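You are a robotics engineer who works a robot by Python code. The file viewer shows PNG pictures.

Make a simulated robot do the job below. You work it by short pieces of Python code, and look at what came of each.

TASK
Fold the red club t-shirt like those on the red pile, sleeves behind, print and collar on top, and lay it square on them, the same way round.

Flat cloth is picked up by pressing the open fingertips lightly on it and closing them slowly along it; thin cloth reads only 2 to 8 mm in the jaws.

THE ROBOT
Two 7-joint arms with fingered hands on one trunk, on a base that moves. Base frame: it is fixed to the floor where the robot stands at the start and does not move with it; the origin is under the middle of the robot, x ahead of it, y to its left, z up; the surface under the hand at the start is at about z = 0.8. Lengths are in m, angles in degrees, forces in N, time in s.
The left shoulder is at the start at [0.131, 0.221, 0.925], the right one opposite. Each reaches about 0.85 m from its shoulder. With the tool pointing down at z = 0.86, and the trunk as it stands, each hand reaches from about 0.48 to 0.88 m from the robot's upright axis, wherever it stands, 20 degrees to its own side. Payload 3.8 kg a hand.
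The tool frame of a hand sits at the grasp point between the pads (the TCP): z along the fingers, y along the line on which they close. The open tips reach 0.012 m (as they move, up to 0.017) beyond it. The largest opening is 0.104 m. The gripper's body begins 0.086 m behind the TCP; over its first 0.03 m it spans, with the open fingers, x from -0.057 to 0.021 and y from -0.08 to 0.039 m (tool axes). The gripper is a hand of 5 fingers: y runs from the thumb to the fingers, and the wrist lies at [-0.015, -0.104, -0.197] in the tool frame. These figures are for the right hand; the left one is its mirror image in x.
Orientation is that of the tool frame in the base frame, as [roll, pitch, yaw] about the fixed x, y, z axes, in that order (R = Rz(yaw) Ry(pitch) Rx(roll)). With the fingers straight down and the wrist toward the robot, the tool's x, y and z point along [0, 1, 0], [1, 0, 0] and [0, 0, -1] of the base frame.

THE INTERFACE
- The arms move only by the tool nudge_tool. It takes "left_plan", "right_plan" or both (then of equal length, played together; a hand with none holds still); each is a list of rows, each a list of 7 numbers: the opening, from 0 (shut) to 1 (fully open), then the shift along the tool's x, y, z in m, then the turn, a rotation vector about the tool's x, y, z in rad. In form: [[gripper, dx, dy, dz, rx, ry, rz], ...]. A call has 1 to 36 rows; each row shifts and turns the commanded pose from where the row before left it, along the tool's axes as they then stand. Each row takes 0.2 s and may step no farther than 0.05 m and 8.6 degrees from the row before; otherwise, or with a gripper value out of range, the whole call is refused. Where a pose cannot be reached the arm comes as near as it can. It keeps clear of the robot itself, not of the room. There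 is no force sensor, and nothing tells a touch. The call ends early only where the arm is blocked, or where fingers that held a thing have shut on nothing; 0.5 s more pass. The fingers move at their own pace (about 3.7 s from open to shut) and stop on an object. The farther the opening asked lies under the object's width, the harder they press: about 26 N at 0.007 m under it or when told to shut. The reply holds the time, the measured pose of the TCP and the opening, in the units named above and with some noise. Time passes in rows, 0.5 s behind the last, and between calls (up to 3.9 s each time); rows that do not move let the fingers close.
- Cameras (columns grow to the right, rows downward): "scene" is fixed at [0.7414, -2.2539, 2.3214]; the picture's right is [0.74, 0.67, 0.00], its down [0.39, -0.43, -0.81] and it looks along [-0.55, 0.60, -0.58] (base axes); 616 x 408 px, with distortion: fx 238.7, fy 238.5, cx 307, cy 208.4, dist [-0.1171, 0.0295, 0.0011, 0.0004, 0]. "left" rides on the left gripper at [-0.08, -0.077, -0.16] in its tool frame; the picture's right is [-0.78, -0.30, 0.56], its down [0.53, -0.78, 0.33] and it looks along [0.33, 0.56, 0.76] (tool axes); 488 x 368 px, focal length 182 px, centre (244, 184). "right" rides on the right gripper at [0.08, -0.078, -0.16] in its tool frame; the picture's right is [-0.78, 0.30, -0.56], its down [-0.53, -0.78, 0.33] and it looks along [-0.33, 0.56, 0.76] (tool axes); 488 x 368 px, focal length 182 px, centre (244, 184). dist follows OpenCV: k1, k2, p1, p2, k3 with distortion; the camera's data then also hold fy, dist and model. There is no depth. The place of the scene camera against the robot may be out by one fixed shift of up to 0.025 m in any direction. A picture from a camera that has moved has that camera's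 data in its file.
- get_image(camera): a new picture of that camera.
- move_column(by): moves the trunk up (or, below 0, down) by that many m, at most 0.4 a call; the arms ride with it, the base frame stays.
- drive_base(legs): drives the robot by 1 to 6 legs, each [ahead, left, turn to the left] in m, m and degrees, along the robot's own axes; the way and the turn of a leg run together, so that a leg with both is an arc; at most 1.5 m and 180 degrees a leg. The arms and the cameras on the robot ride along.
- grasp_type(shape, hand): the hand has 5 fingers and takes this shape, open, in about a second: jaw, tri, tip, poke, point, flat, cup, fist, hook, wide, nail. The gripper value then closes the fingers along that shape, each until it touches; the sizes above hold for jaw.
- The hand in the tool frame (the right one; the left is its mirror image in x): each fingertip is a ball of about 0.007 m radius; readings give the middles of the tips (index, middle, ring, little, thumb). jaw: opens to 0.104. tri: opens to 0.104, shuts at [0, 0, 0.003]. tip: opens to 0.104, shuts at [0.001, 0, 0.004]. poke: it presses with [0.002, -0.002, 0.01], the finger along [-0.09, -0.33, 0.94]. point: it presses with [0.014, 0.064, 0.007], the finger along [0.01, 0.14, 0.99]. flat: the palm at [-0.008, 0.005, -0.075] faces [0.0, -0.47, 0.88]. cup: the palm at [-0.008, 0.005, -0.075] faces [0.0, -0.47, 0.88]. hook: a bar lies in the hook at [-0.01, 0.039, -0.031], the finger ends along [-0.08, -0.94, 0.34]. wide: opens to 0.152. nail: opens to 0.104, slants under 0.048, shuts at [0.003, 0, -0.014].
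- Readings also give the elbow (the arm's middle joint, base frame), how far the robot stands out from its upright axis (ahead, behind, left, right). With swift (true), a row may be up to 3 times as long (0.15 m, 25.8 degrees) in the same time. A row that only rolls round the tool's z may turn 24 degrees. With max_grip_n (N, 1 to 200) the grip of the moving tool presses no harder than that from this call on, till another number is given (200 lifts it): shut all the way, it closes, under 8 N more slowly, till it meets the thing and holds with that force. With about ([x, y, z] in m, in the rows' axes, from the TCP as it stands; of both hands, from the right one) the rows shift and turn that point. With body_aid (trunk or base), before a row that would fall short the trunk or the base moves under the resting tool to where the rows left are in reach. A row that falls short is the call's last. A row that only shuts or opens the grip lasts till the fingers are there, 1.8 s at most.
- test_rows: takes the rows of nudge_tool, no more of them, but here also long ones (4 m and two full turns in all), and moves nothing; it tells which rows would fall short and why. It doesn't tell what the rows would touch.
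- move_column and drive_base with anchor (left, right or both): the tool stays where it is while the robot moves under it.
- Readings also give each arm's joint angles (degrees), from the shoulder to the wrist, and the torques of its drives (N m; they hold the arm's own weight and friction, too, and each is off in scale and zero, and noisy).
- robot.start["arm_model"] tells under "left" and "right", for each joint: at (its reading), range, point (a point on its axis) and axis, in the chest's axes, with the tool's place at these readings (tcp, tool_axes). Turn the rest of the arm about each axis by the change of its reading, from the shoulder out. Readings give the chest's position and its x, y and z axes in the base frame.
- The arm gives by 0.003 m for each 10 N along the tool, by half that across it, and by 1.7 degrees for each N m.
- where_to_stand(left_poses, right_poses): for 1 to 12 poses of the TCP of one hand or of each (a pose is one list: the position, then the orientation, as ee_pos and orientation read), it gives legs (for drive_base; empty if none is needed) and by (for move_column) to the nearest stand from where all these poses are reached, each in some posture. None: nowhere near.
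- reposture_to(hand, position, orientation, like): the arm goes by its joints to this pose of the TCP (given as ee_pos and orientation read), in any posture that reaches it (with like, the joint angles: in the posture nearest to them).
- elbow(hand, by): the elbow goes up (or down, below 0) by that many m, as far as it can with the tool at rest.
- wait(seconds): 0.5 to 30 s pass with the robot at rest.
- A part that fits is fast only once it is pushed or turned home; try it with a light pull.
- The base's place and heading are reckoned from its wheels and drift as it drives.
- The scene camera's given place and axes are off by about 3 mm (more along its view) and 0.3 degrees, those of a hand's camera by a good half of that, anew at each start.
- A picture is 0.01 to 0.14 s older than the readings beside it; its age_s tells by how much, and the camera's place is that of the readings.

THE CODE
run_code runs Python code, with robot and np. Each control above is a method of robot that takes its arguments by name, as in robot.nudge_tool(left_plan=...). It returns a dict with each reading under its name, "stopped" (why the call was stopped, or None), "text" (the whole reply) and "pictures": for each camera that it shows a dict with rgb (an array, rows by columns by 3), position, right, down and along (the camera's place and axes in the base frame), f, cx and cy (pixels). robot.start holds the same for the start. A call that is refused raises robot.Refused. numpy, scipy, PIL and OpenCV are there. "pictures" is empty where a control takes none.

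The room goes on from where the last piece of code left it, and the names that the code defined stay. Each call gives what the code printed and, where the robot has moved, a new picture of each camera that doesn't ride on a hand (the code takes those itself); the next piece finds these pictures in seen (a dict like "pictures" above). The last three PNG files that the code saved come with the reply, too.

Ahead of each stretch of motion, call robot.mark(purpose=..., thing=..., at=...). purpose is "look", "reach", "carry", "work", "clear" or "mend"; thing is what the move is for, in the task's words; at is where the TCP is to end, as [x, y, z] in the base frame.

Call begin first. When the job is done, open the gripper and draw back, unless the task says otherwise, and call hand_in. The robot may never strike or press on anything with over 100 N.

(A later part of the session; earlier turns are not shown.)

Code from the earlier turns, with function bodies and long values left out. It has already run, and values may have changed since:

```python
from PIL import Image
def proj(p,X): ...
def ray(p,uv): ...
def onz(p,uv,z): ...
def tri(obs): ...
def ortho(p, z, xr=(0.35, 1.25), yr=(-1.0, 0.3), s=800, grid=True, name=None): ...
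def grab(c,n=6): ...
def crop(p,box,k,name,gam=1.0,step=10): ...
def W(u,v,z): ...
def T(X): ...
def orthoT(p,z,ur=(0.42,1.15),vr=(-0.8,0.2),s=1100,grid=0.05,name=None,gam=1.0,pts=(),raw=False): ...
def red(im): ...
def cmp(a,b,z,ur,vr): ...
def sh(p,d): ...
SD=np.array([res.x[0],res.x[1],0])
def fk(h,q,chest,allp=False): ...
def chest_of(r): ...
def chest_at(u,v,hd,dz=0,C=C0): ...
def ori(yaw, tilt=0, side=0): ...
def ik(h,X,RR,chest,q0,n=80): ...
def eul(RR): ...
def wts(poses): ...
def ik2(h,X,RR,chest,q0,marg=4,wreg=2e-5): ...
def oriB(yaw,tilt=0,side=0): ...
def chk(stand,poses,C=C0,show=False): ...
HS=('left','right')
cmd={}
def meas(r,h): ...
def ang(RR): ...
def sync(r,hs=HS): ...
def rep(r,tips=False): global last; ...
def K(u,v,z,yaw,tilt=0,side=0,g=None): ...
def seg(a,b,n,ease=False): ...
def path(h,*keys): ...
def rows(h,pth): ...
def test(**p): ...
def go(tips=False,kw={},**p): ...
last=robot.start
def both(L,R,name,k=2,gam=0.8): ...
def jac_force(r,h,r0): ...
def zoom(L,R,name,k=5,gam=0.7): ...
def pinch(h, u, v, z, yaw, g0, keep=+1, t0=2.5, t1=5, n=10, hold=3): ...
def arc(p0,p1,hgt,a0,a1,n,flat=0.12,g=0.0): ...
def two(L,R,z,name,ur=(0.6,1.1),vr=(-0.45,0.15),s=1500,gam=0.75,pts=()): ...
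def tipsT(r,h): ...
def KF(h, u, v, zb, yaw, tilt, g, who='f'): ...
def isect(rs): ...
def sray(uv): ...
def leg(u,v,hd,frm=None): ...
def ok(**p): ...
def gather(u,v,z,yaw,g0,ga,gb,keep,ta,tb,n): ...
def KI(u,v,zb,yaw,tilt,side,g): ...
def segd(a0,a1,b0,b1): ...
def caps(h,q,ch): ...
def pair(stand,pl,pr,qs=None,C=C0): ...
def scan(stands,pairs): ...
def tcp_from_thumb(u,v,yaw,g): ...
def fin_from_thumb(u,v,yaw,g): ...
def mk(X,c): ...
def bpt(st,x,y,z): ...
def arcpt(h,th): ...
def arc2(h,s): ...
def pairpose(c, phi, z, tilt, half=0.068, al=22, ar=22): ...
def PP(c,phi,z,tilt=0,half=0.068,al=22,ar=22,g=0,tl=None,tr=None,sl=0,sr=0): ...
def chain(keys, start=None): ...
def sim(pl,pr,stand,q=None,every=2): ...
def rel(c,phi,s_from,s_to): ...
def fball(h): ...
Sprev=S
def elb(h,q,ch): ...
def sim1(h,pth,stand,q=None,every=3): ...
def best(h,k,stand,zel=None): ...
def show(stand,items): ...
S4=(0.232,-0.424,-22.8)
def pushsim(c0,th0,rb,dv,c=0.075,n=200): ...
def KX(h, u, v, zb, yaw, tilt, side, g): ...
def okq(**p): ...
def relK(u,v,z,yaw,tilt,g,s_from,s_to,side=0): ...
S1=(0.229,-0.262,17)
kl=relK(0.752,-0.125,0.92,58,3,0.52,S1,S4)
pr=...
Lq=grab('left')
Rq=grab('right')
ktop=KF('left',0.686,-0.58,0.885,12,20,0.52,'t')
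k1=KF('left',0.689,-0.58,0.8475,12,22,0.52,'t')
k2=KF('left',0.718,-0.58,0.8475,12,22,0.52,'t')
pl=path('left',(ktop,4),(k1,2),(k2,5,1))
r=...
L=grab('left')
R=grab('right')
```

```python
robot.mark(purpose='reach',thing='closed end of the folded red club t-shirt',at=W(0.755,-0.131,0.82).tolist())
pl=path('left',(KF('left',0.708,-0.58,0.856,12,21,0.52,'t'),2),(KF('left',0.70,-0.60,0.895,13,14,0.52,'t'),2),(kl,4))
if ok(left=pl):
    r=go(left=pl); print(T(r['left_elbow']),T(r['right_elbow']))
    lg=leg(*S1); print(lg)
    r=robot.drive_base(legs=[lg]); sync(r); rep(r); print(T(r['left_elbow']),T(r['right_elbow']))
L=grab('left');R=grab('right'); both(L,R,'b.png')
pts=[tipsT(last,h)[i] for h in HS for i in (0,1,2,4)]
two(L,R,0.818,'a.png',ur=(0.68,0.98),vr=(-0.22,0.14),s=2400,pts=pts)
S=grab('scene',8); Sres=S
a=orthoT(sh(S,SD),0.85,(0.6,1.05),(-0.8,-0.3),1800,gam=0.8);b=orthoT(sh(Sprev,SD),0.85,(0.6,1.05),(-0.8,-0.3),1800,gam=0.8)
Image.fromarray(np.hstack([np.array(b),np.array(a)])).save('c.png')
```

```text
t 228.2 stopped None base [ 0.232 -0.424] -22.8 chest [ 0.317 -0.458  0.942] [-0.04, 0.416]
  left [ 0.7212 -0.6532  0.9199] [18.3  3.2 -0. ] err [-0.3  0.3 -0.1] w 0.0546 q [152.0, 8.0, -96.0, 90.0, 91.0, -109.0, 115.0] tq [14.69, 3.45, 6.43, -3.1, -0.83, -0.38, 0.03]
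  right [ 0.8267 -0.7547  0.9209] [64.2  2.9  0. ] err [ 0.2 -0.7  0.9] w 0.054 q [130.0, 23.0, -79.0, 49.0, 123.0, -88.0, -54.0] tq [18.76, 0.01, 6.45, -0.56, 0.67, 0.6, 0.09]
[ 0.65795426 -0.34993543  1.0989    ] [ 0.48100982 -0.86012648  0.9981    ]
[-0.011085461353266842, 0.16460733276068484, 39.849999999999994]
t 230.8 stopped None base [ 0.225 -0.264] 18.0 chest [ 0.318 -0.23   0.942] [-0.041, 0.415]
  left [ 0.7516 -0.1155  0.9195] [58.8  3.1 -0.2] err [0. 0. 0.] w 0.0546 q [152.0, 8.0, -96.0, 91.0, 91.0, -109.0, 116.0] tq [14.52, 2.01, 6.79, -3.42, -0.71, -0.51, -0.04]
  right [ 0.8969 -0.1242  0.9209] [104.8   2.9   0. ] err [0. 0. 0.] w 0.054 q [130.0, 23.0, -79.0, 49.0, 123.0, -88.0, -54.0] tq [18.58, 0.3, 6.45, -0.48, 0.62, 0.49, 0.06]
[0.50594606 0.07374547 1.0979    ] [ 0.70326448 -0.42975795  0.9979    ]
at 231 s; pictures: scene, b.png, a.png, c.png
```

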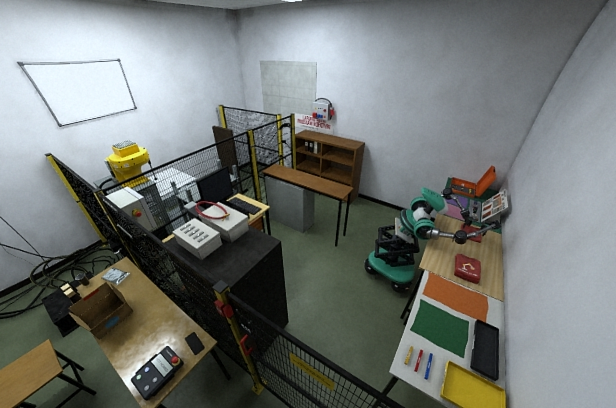

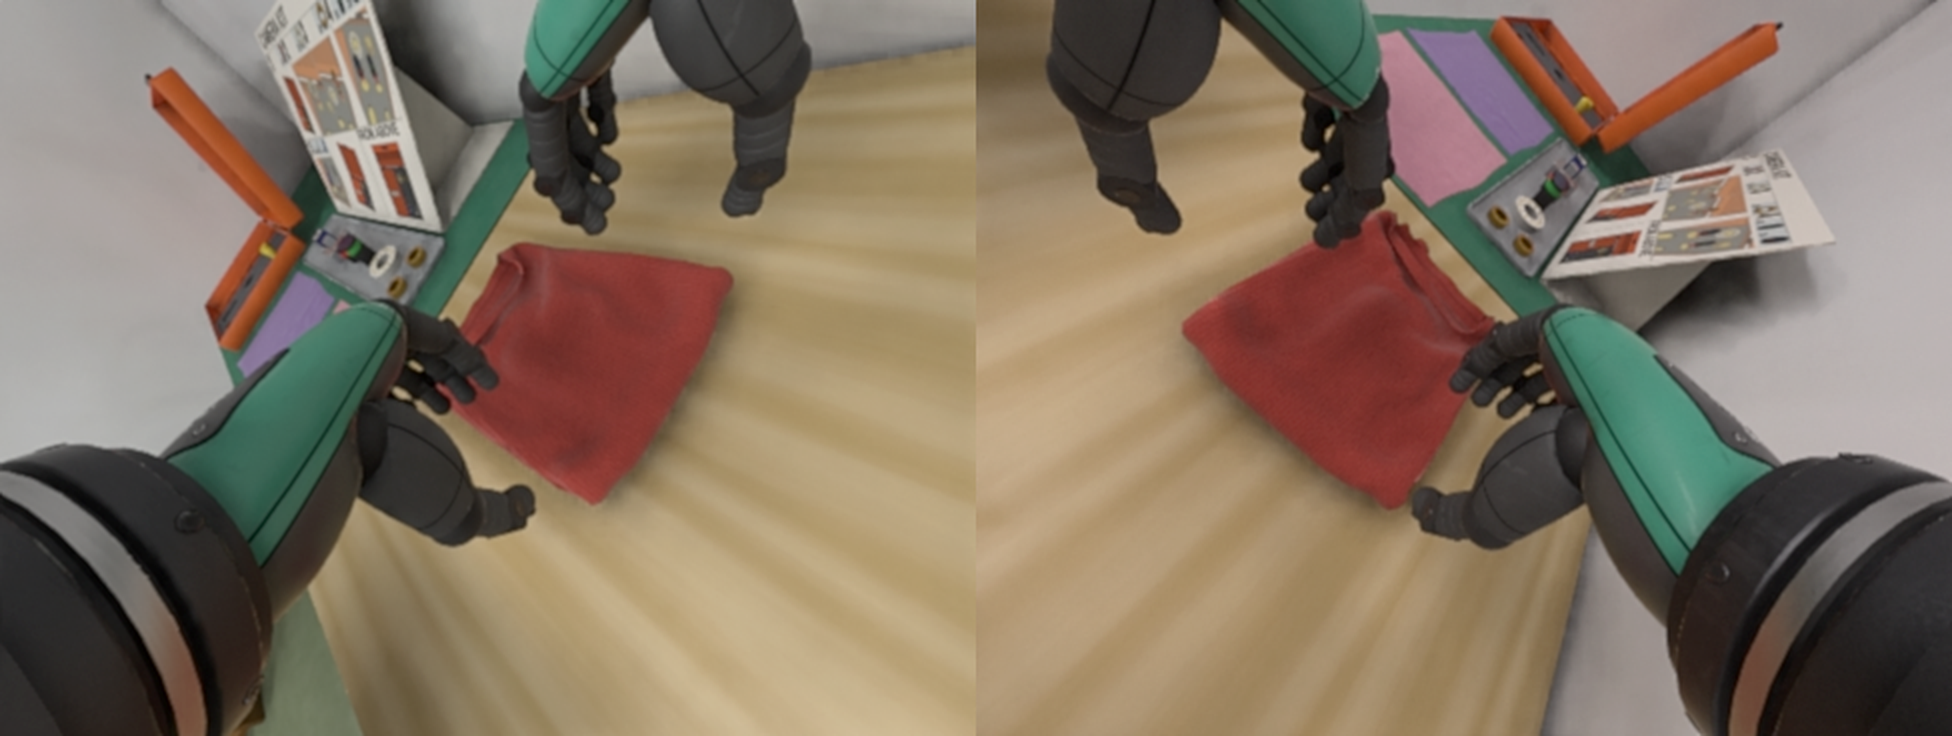

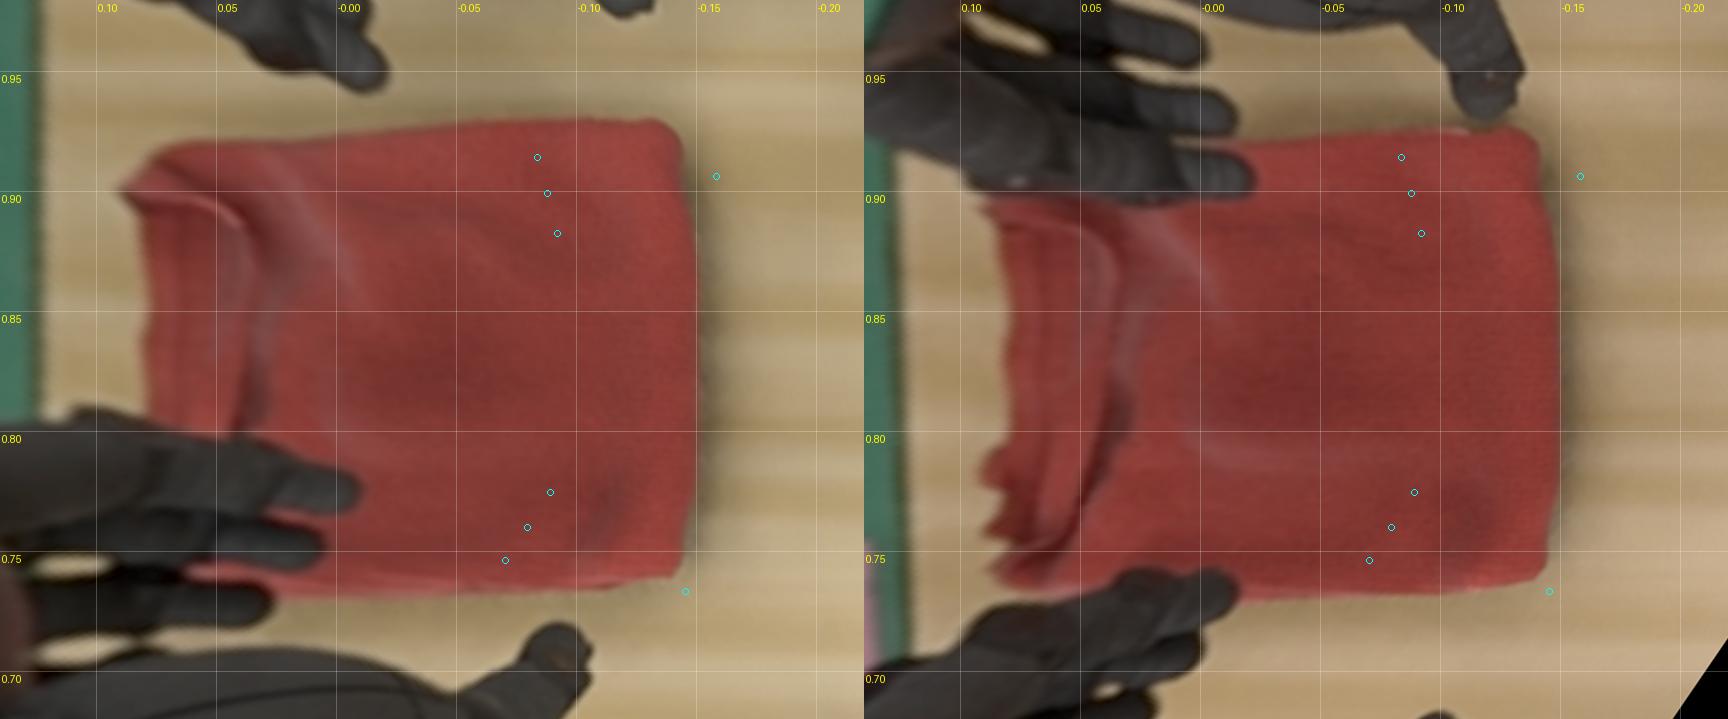

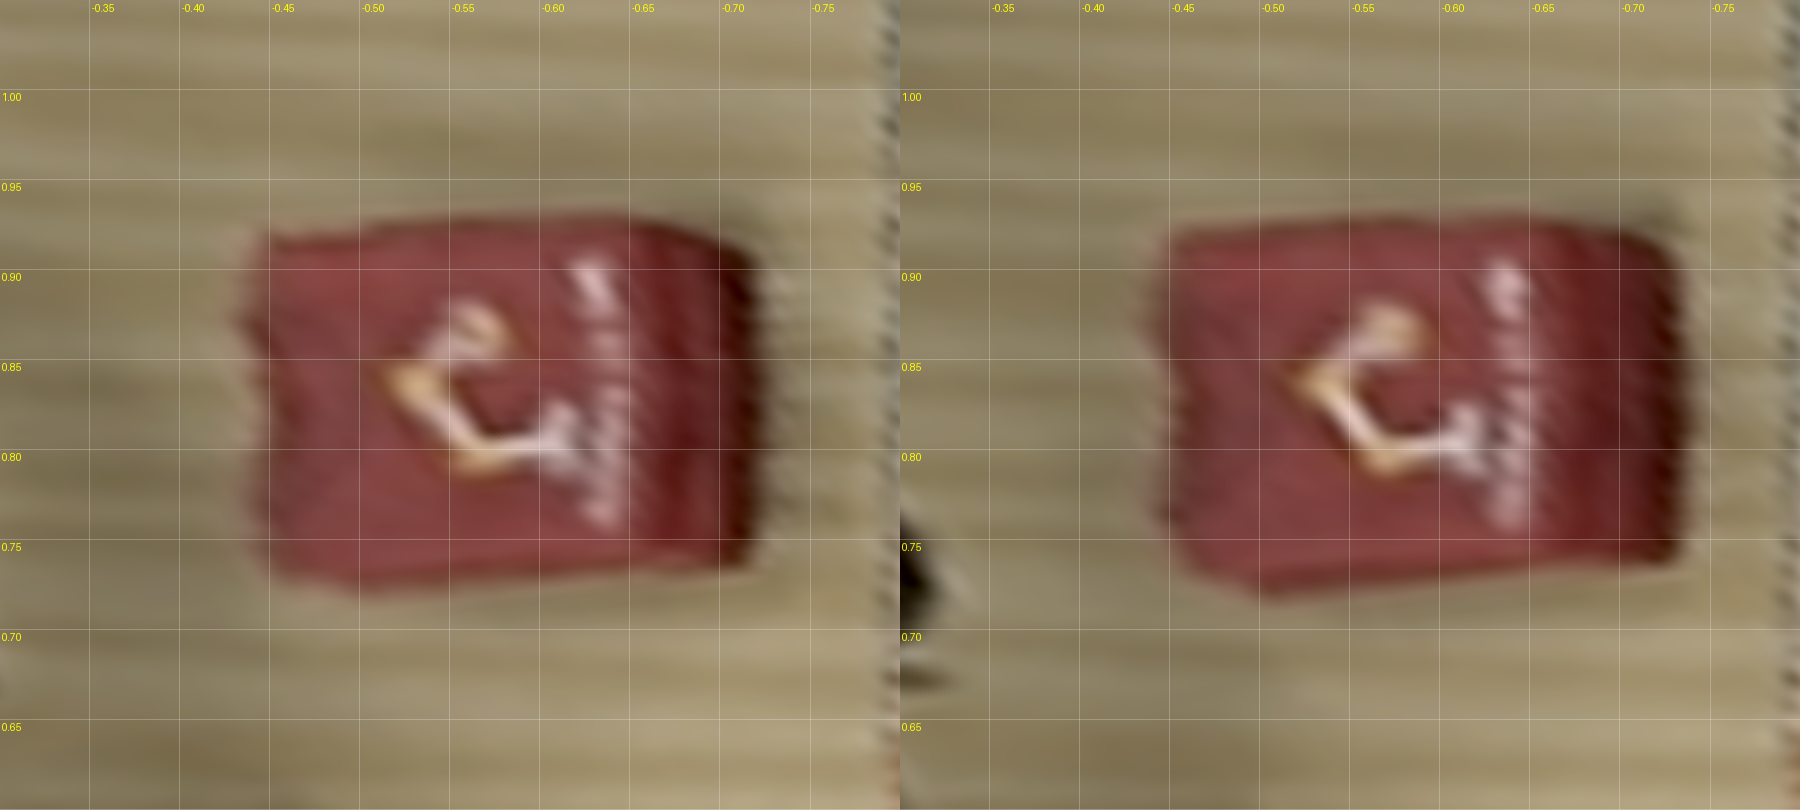

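```python
S1=(0.225,-0.264,18.0)
r=robot.elbow(hand='right',by=0.055); rep(r); print(T(r['right_elbow']))
g=0.49; yl,yr=68,112
kl=KF('left',0.748,-0.160,0.8095,yl,10,g,'t'); kr=KF('right',0.911,-0.157,0.8105,yr,10,g,'t')
klh=KF('left',0.748,-0.160,0.845,yl,9,g,'t'); krh=KF('right',0.911,-0.157,0.845,yr,9,g,'t')
pl=path('left',(klh,5)); pr=path('right',(krh,5))
ex_l=[kl,KF('left',0.770,-0.0987,0.820,yl,16,0.27,'f')];ex_r=[kr,KF('right',0.889,-0.0957,0.821,yr,16,0.27,'f')]
print(okq(left=pl+ex_l,right=pr+ex_r)); q=sim(pl+ex_l,pr+ex_r,S1,every=1)
```

```text
t 232.2 stopped None base [ 0.225 -0.264] 18.0 chest [ 0.318 -0.23   0.941] [-0.041, 0.415]
  left [ 0.7519 -0.1158  0.9192] [58.7  3.1 -0.2] err [ 0.4 -0.3 -0.3] w 0.0546 q [153.0, 8.0, -97.0, 91.0, 91.0, -108.0, 115.0] tq [14.25, 3.09, 6.38, -3.4, -0.75, -0.47, -0.01]
  right [ 0.8973 -0.1244  0.9207] [104.6   2.8   0. ] err [ 0.4 -0.2 -0.2] w 0.054 q [145.0, 21.0, -115.0, 49.0, 154.0, -79.0, -63.0] tq [17.77, 0.3, 6.3, -3.91, 0.62, 0.36, 0.09]
[ 0.68330508 -0.42864341  1.0521    ]
OK
0 [ 152    7  -98   91   90 -108  118] e 0 el [0.51 0.06 1.1 ] [ 143   21 -114   49  155  -79  -66] e 0 el [ 0.69 -0.43  1.04] 23
1 [ 151    5 -100   90   90 -109  121] e 0 el [0.51 0.06 1.09] [ 141   22 -114   50  155  -78  -68] e 0 el [ 0.69 -0.43  1.04] 23
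2 [ 150    3 -101   90   90 -109  123] e 0 el [0.52 0.05 1.09] [ 140   23 -113   50  156  -78  -70] e 0 el [ 0.69 -0.44  1.03] 23
3 [ 149    1 -102   89   89 -109  126] e 0 el [0.52 0.04 1.08] [ 138   24 -113   51  156  -78  -73] e 0 el [ 0.7  -0.44  1.02] 23
4 [ 148   -1 -104   88   89 -110  129] e 0 el [0.53 0.03 1.08] [ 136   24 -112   50  157  -78  -75] e 0 el [ 0.7  -0.44  1.01] 23
5 [ 146   -2 -106   90   87 -108  132] e 0 el [0.54 0.03 1.06] [ 133   26 -112   53  157  -74  -77] e 0 el [ 0.7  -0.45  1.  ] 25
6 [ 147   -4 -109   90   85 -109  133] e 0 el [0.54 0.02 1.07] [ 130   27 -110   54  160  -72  -79] e 0 el [ 0.7  -0.45  0.98] 27
at 232 s; pictures: scene
```

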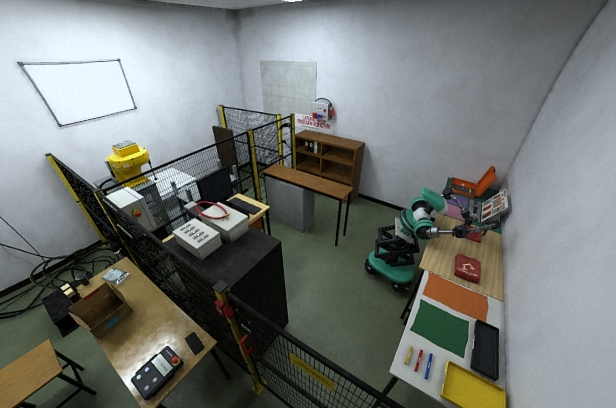

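```python
r0_=last
pl=path('left',(klh,5),(kl,4,1))+[kl]; pr=path('right',(krh,5),(kr,4,1))+[kr]
if ok(left=pl,right=pr): r=go(left=pl,right=pr,kw=dict(max_grip_n=7)); print(T(r['left_elbow']),T(r['right_elbow']))
for h in HS: print(h,tipsT(r,h).round(4).tolist())
L=grab('left');R=grab('right'); both(L,R,'b.png')
```

```text
t 234.8 stopped None base [ 0.225 -0.264] 18.0 chest [ 0.317 -0.231  0.941] [-0.041, 0.415]
  left [ 0.7594 -0.1308  0.8202] [68.   9.7  0.1] err [-0.8 -0.9  1.9] w 0.0513 q [143.0, -2.0, -103.0, 89.0, 84.0, -112.0, 132.0] tq [12.4, 2.75, 5.34, -2.01, -0.15, -0.48, -0.1]
  right [ 0.8986 -0.1286  0.822 ] [112.  10.   0.] err [-0.3 -1.7  2.7] w 0.0513 q [124.0, 28.0, -93.0, 54.0, 139.0, -78.0, -71.0] tq [15.44, -0.97, 5.53, -1.04, 0.38, 0.15, -0.03]
[0.54546024 0.03627642 1.0501    ] [ 0.70967012 -0.45480625  0.964     ]
left [[0.7777, -0.1024, 0.8213], [0.7622, -0.0956, 0.8218], [0.7471, -0.0901, 0.8261], [0.7315, -0.0855, 0.8382], [0.747, -0.1599, 0.8118]]
right [[0.8804, -0.1009, 0.8237], [0.8965, -0.0939, 0.8241], [0.9113, -0.0876, 0.8265], [0.9264, -0.0825, 0.8396], [0.9105, -0.1581, 0.813]]
at 236 s; pictures: scene, b.png
```

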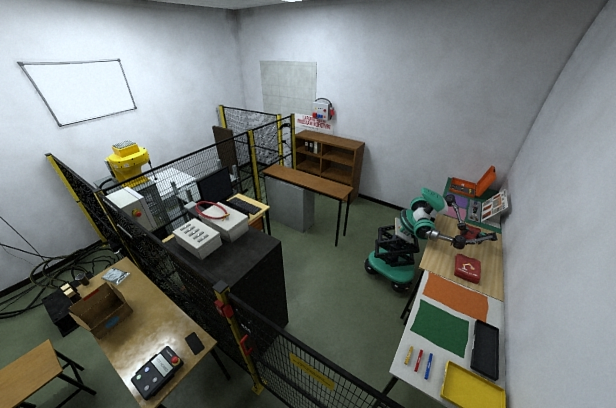

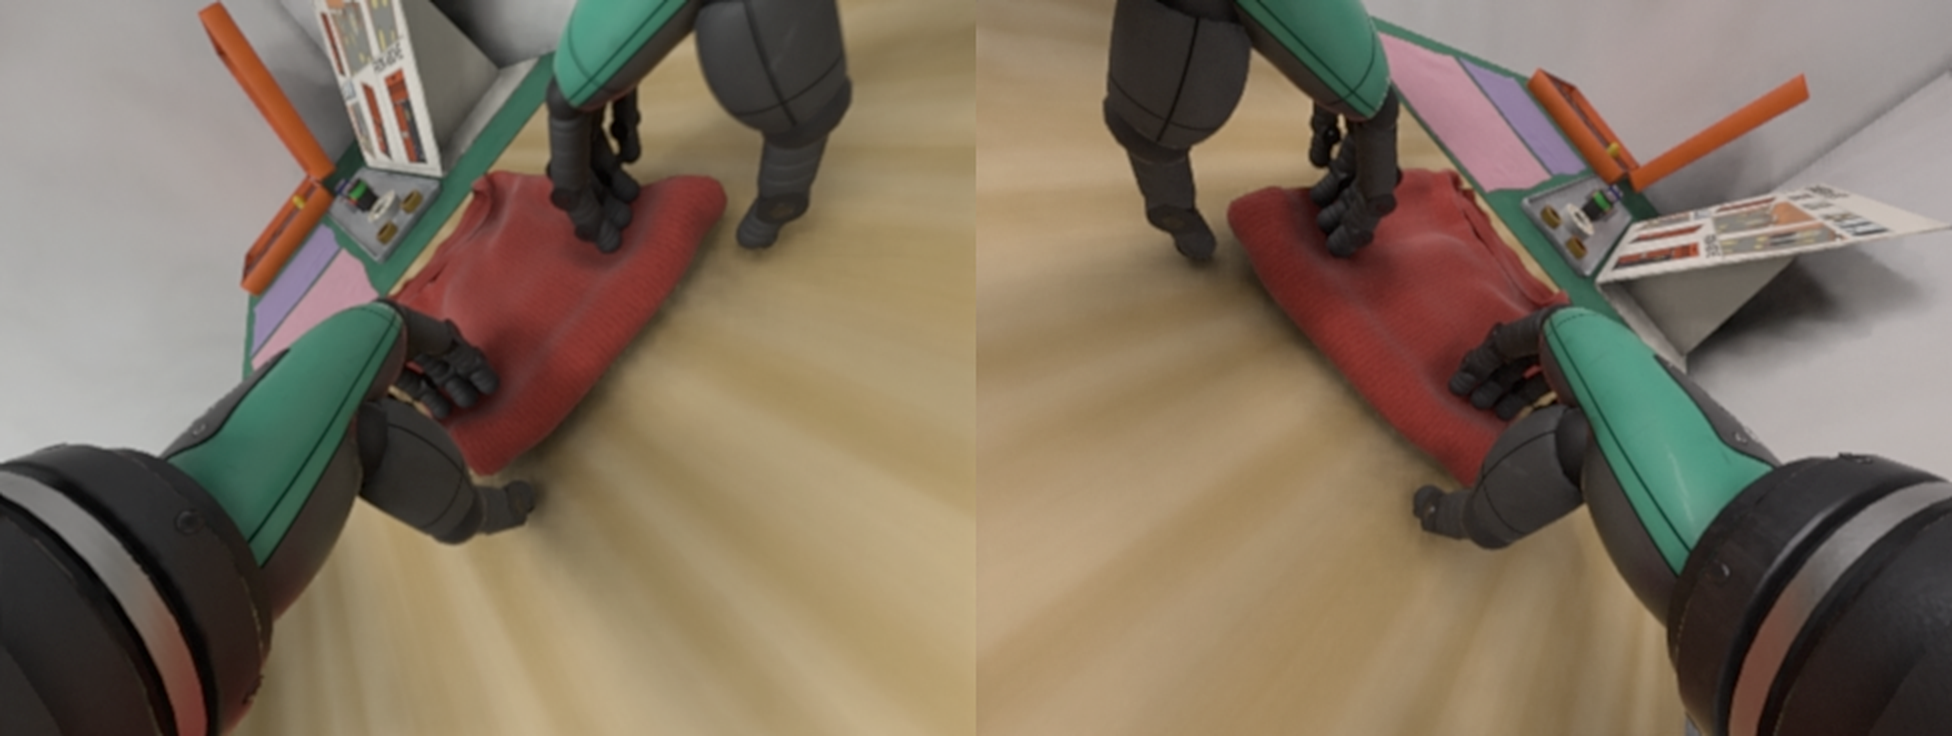

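```python
r=robot.elbow(hand='right',by=0.03); print(T(r['right_elbow']),r['right_joint angles'])
fl,fr=fball('left'),fball('right'); print(fl,fr)
robot.mark(purpose='work',thing='pinch the closed end of the folded red club t-shirt',at=W(0.765,-0.115,0.82).tolist())
n=7;pl=[];pr=[]
for i in range(1,n+1):
    s=i/n; gg=g+(0.25-g)*s
    pl.append(KF('left',fl[0],fl[1],fl[2]-0.0003*s,yl,10+6*s,gg,'f')); pr.append(KF('right',fr[0],fr[1],fr[2]-0.0006*s,yr,10+5*s,gg,'f'))
if ok(left=pl,right=pr): r=go(left=pl,right=pr,tips=True,kw=dict(max_grip_n=7)); print(T(r['left_elbow']),T(r['right_elbow']))
for h in HS: print(h,tipsT(r,h).round(4).tolist())
L=grab('left');R=grab('right'); both(L,R,'b.png'); S=grab('scene',4); crop(S,(420,200,520,300),8,'a.png',gam=0.7)
```

```text
[ 0.70320094 -0.45078759  0.9949    ] [132.2, 26.8, -109.9, 54.5, 154.2, -74.3, -76.3]
[ 0.77008076 -0.09867455  0.81996903] [ 0.88891924 -0.09567455  0.82096903]
t 238.5 stopped None base [ 0.225 -0.264] 18.0 chest [ 0.317 -0.231  0.942] [-0.041, 0.415]
  left [ 0.7645 -0.1186  0.8184] [68.  15.9  0.1] err [-0.3 -0.2  0.4] w 0.0228 q [140.0, -2.0, -103.0, 90.0, 78.0, -115.0, 132.0] tq [14.94, 2.21, 6.53, -2.36, -0.45, -0.67, -0.07]
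     tips [[-0.0068, 0.017, 0.0049], [0.0109, 0.0194, 0.0031], [0.0272, 0.0155, 0.0003], [0.0431, 0.0166, -0.0119], [-0.0011, -0.0142, 0.0022]]
  right [ 0.8943 -0.1169  0.8203] [112.2  14.9   0. ] err [ 0.1 -1.4  1.2] w 0.0234 q [124.0, 29.0, -95.0, 55.0, 146.0, -75.0, -74.0] tq [18.38, -0.45, 6.52, -1.67, 0.69, 0.27, 0.04]
     tips [[0.0058, 0.017, 0.0036], [-0.0106, 0.0188, 0.0023], [-0.0278, 0.0157, -0.0004], [-0.0429, 0.0181, -0.0118], [0.0014, -0.0124, 0.0016]]
[0.55023372 0.03241457 1.0422    ] [ 0.70928771 -0.4579849   0.9631    ]
left [[0.7774, -0.1048, 0.8183], [0.7616, -0.0965, 0.8208], [0.7448, -0.0946, 0.8224], [0.7293, -0.0907, 0.8345], [0.7606, -0.1311, 0.8124]]
right [[0.8824, -0.103, 0.8212], [0.897, -0.0956, 0.8229], [0.9144, -0.0925, 0.8247], [0.9286, -0.0874, 0.8364], [0.8974, -0.1282, 0.8156]]
at 239 s; pictures: scene, b.png, a.png
```

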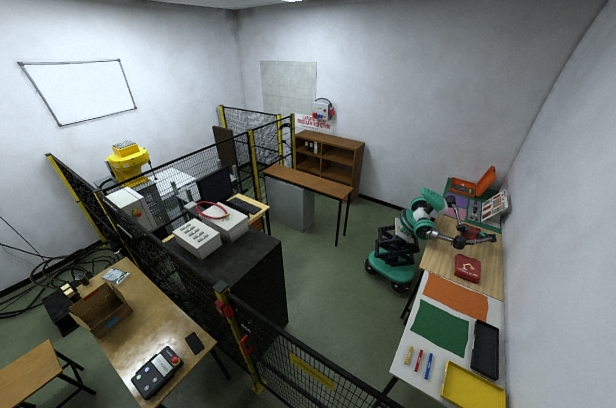

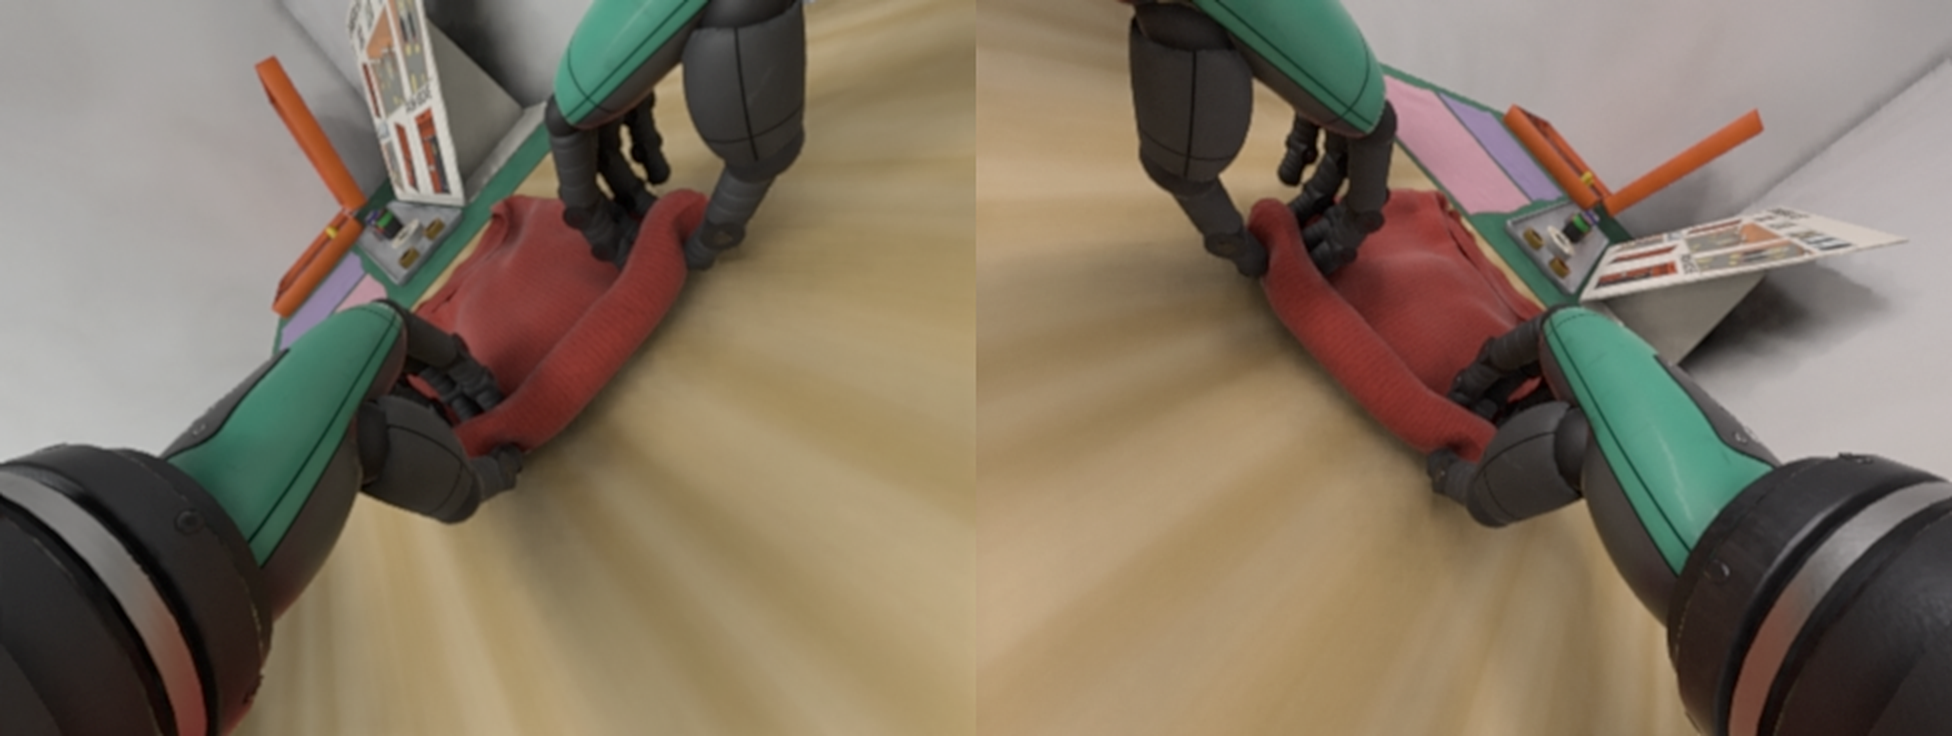

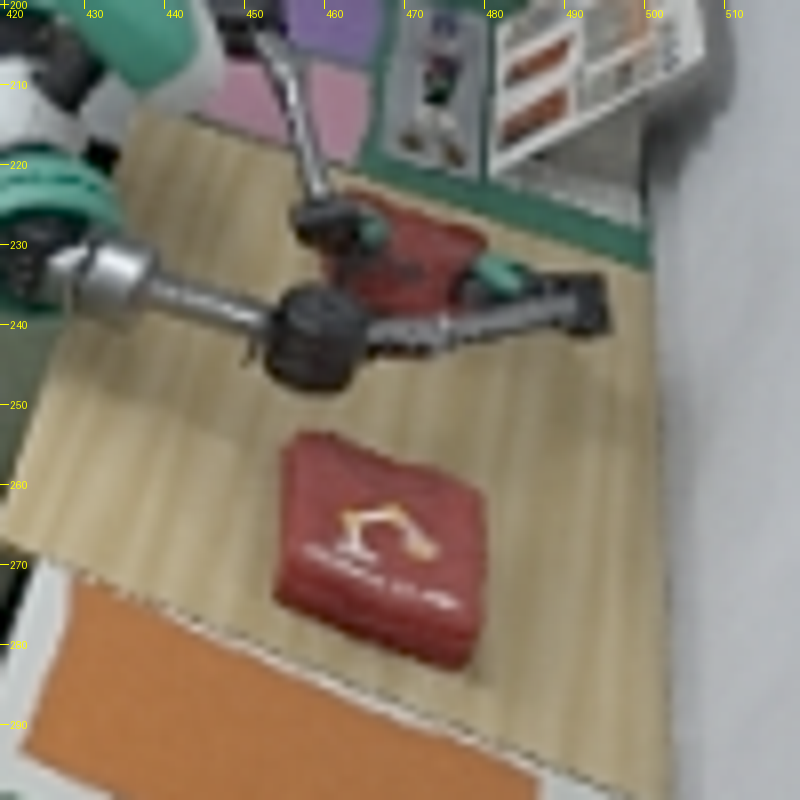

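```python
a=T(cmd['left'][0]);b=T(cmd['right'][0])
kl=K(a[0]+0.001,a[1]+0.003,a[2],yl,15,g=0);kr=K(b[0]-0.001,b[1]+0.003,b[2],yr,14.5,g=0)
r=go(left=[kl]*3,right=[kr]*3,tips=True,kw=dict(max_grip_n=14)); print(T(r['left_elbow']),T(r['right_elbow']))
L=grab('left');R=grab('right'); zoom(L,R,'a.png'); both(L,R,'b.png')
```

```text
t 239.8 stopped None base [ 0.225 -0.264] 18.0 chest [ 0.317 -0.231  0.942] [-0.041, 0.415]
  left [ 0.7656 -0.1155  0.8189] [68.2 15.3 -0.1] err [-0.1 -0.   0.9] w 0.0153 q [140.0, -2.0, -103.0, 90.0, 78.0, -115.0, 132.0] tq [13.9, 1.41, 6.26, -1.89, -0.12, -0.46, -0.07]
     tips [[-0.006, 0.0137, 0.0029], [0.0108, 0.0139, 0.0027], [0.0274, 0.0114, 0.0011], [0.0416, 0.0131, -0.0115], [-0.0009, -0.0072, -0.0001]]
  right [ 0.8929 -0.1133  0.8202] [112.1  14.5  -0.2] err [-0.3 -0.8  1.1] w 0.0153 q [124.0, 28.0, -96.0, 55.0, 146.0, -75.0, -73.0] tq [17.12, 0.28, 5.95, -1.55, 0.28, 0.33, 0.03]
     tips [[0.0059, 0.013, 0.0032], [-0.0109, 0.0143, 0.0035], [-0.0265, 0.0123, -0.0002], [-0.043, 0.0125, -0.0122], [0.0017, -0.0069, -0.0004]]
[0.54893968 0.03787126 1.042     ] [ 0.70862996 -0.45565952  0.9631    ]
at 240 s; pictures: scene, a.png, b.png
```

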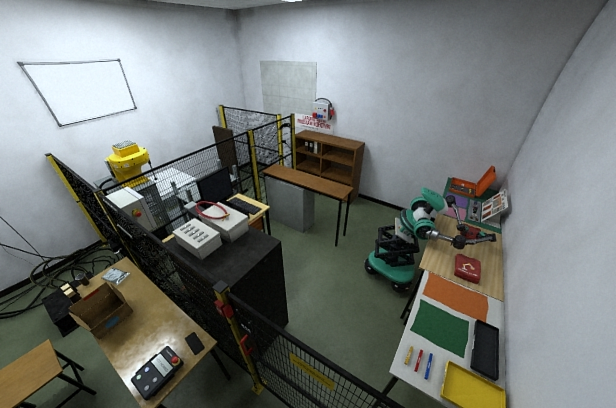

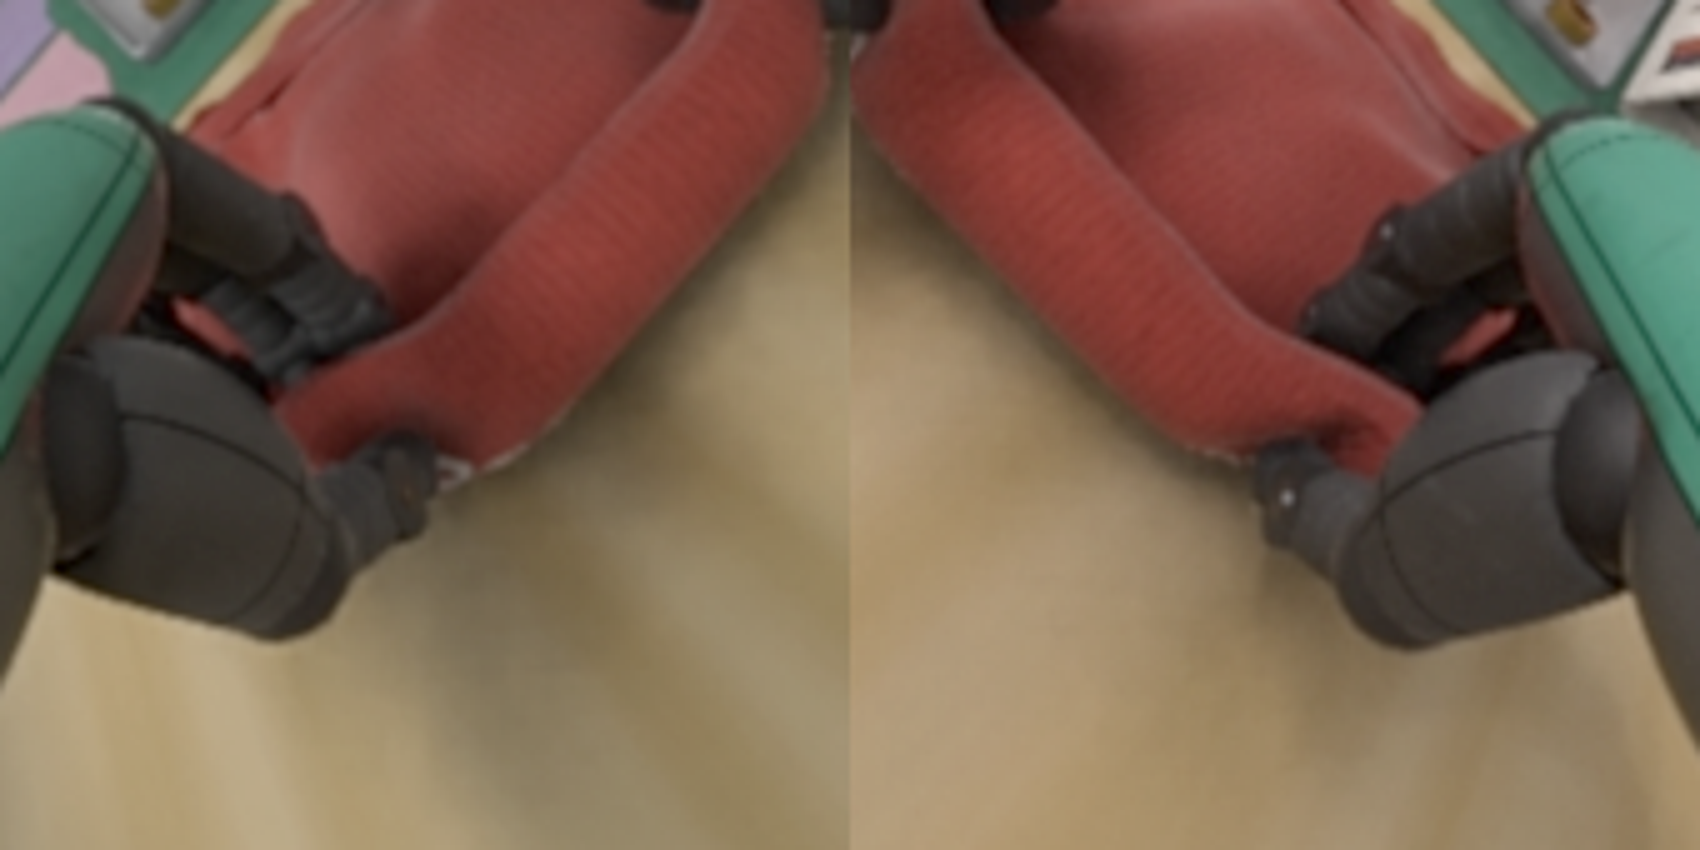

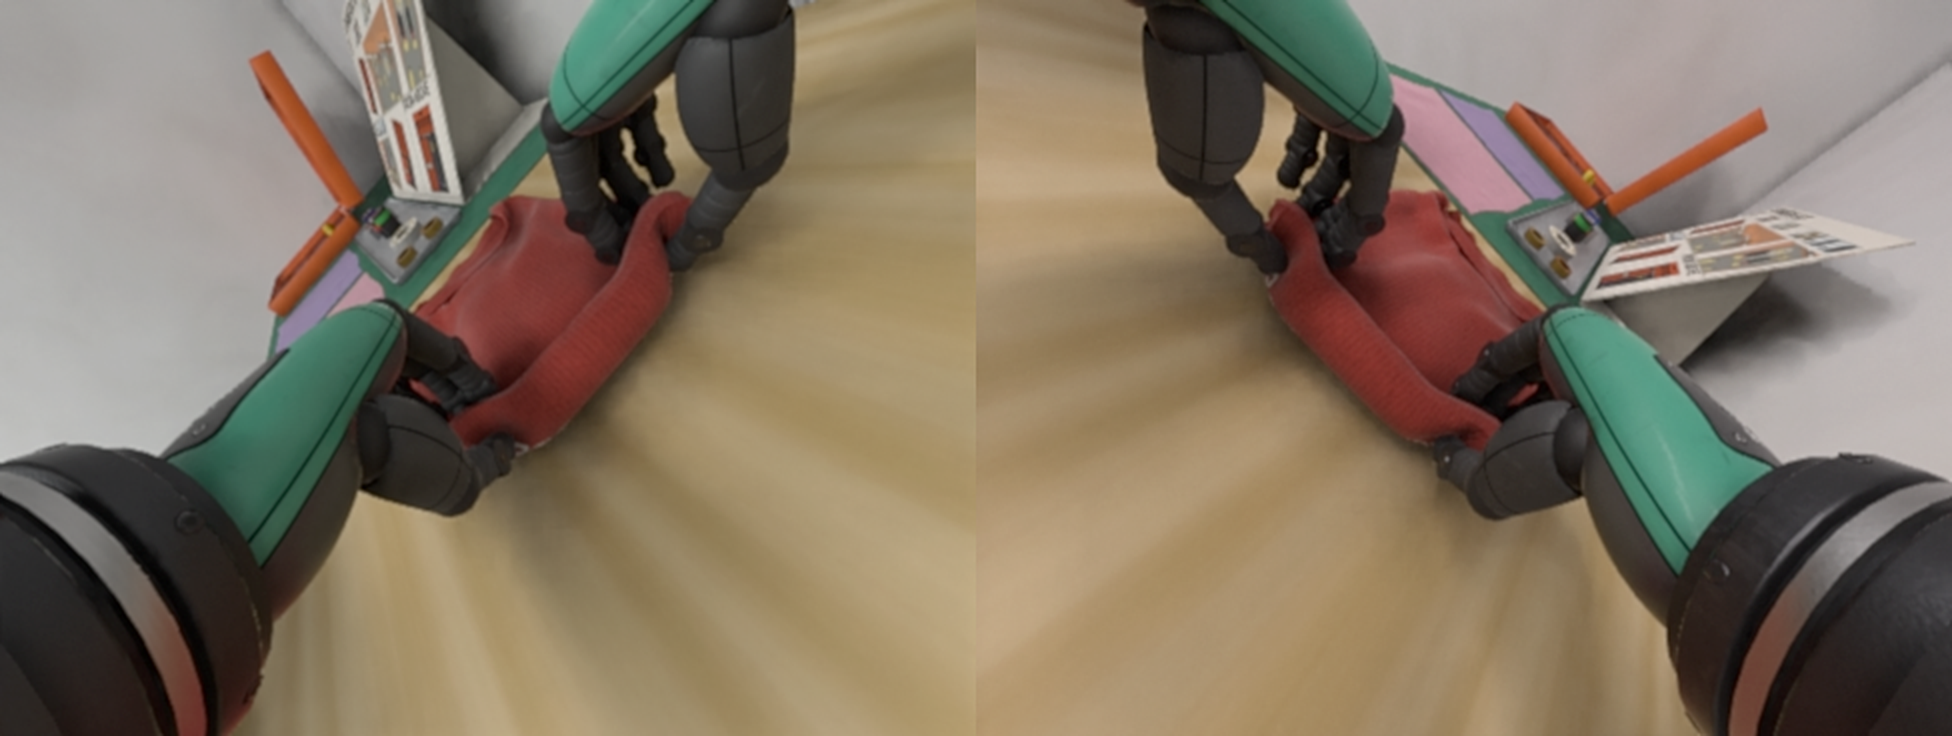

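```python
st=dict(c=(0.8294,-0.114),phi=91,z=0.8186,tilt=14.8,half=0.0637,al=23,ar=21)
S2=(0.228,-0.285,-24)
ce,pe=rel((0.828,-0.41),-88,S2,S1); print(ce,pe)
keysA=[(dict(c=(0.828,-0.108),z=0.845,tilt=11,half=0.066),2),(dict(c=(0.822,-0.09),z=0.91,tilt=5,half=0.068),3),(dict(c=(0.805,-0.07),z=0.99,tilt=0,phi=84,half=0.069),4),(dict(c=(0.775,-0.06),z=1.055,phi=68,al=22,ar=23),4)]
pl,pr,enA=chain(keysA,st)
keysB=[(dict(c=(0.755,-0.02),phi=10,al=20,ar=27),9),(dict(c=ce,phi=pe,al=15,ar=34),9)]
plB,prB,enB=chain(keysB,enA)
print(okq(left=pl+plB,right=pr+prB))
robot.mark(purpose='carry',thing='folded red club t-shirt, onto the red pile',at=W(0.83,-0.665,0.885).tolist())
if ok(left=pl,right=pr): r=go(left=pl,right=pr); print(T(r['left_elbow']),T(r['right_elbow']))
L=grab('left');R=grab('right'); both(L,R,'b.png'); S=grab('scene',6); crop(S,(420,190,520,290),9,'a.png',gam=0.7)
```

```text
(np.float64(0.7545282210812938), np.float64(0.04458526063064061)) -46.0
OK
t 242.9 stopped None base [ 0.225 -0.264] 18.0 chest [ 0.317 -0.231  0.942] [-0.041, 0.415]
  left [ 0.7109 -0.0348  1.055 ] [46. -0.  0.] err [-0.1 -0.7  0. ] w 0.0096 q [162.0, 24.0, -88.0, 89.0, 94.0, -112.0, 87.0] tq [12.78, 0.0, 5.99, -3.23, -0.62, -0.56, -0.05]
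  right [ 0.8384 -0.0866  1.0548] [90.9 -0.1  0. ] err [-0.6 -0.7 -0.2] w 0.0084 q [151.0, 15.0, -94.0, 45.0, 134.0, -87.0, -34.0] tq [16.24, 2.27, 5.05, -3.71, 0.07, 0.75, -0.04]
[0.43774567 0.13874199 1.1269    ] [ 0.65903539 -0.40067517  1.0919    ]
at 244 s; pictures: scene, b.png, a.png
```

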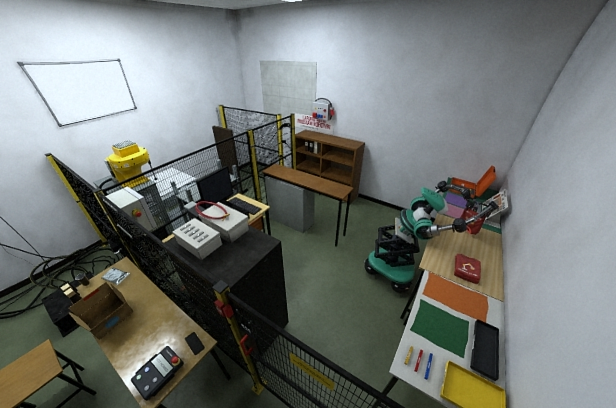

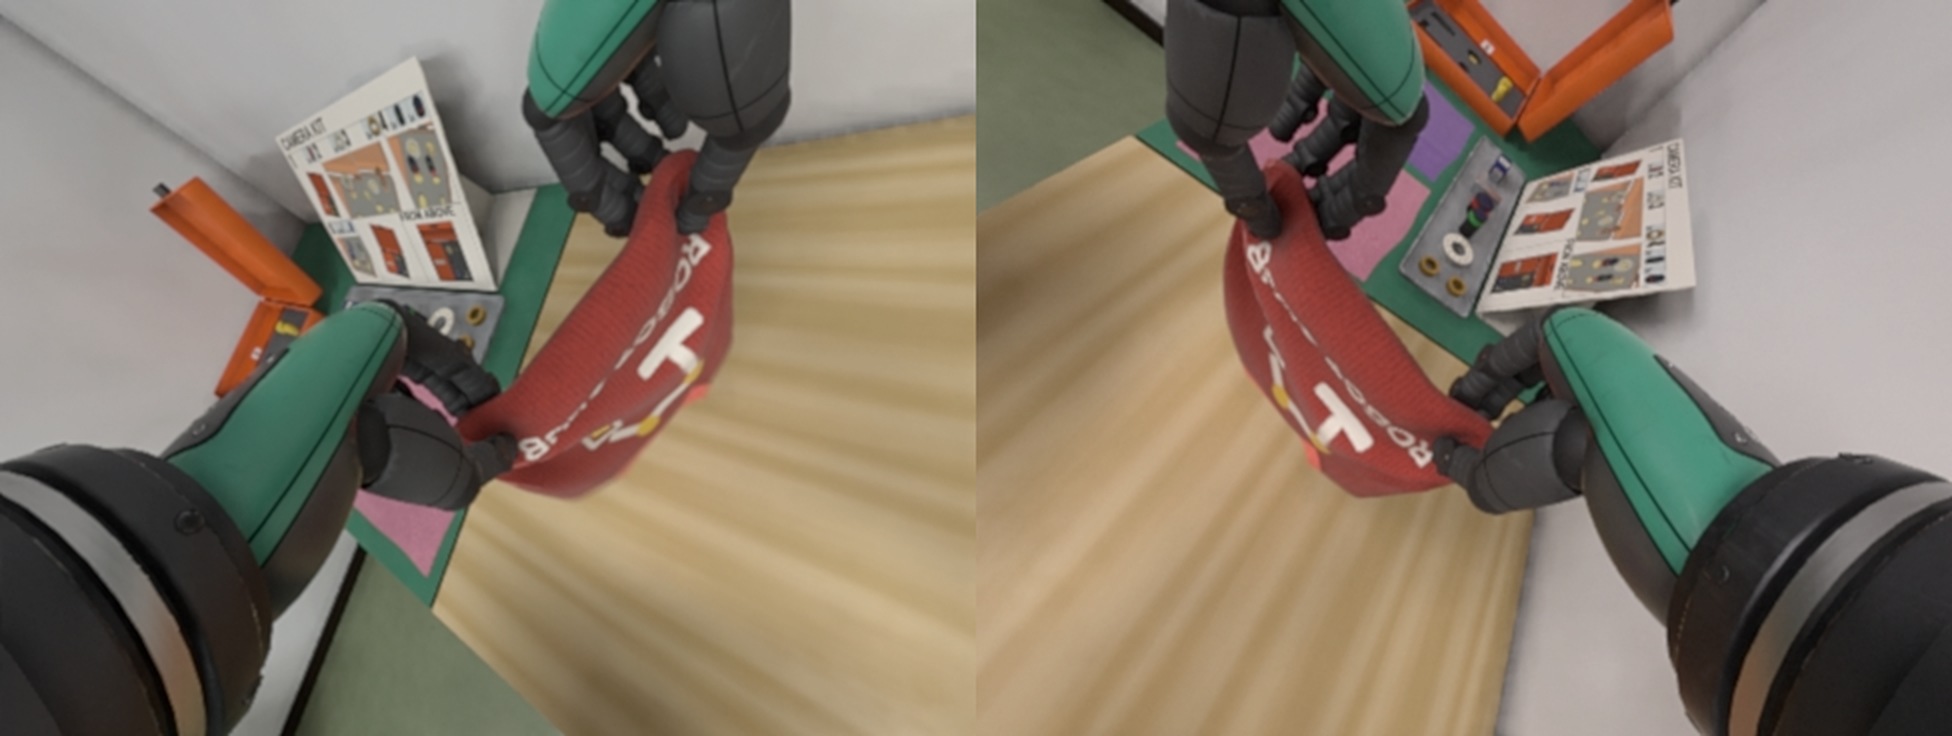

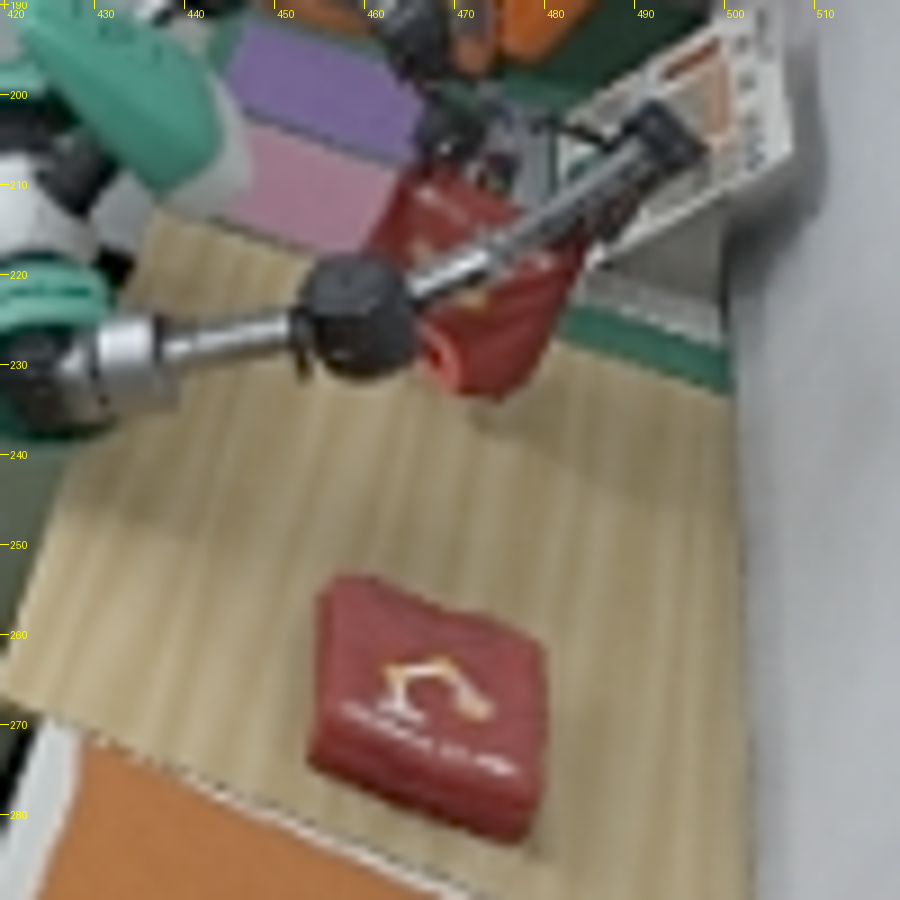

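```python
X,e=tri([(L,(350,197)),(R,(168,230))]); print('collar',T(X).round(3),e)
X,e=tri([(R,(191,248.5)),(sh(S,SD),(475,234))]); print('far shoulder',T(X).round(3),e)
X,e=tri([(L,(324,213)),(R,(152.5,199))]); print('j2',T(X).round(3),e)
print(okq(left=plB,right=prB))
if ok(left=plB,right=prB): r=go(left=plB,right=prB); print(T(r['left_elbow']),T(r['right_elbow']))
L=grab('left');R=grab('right'); both(L,R,'b.png'); S=grab('scene',6); crop(S,(430,175,510,255),11,'a.png',gam=0.7)
```

```text
collar [ 0.806 -0.088  0.864] [array([-0.4, -0.3]), array([-0.4,  0.3])]
far shoulder [ 0.858 -0.098  0.862] [array([-0.9, -0.4]), array([0.2, 0. ])]
j2 [ 0.756 -0.075  0.936] [array([0.2, 0.2]), array([ 0.2, -0.2])]
OK
t 248.4 stopped None base [ 0.225 -0.264] 18.0 chest [ 0.317 -0.23   0.943] [-0.041, 0.415]
  left [0.8042 0.0925 1.0547] [-61.   -0.   -0.1] err [-0.  -0.  -0.3] w 0.0096 q [143.0, 18.0, -70.0, 28.0, 113.0, -107.0, -52.0] tq [18.83, -0.65, 3.81, 1.27, 0.33, 0.7, 0.0]
  right [ 0.705  -0.0037  1.0546] [-12.  -0.   0.] err [ 0.1 -0.3 -0.4] w 0.0084 q [163.0, -8.0, -91.0, 58.0, 96.0, -111.0, 89.0] tq [12.53, 7.28, 4.86, -4.27, -0.58, -0.16, 0.04]
[0.50322497 0.12766806 1.065     ] [ 0.58067879 -0.3046988   1.136     ]
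at 249 s; pictures: scene, b.png, a.png
```

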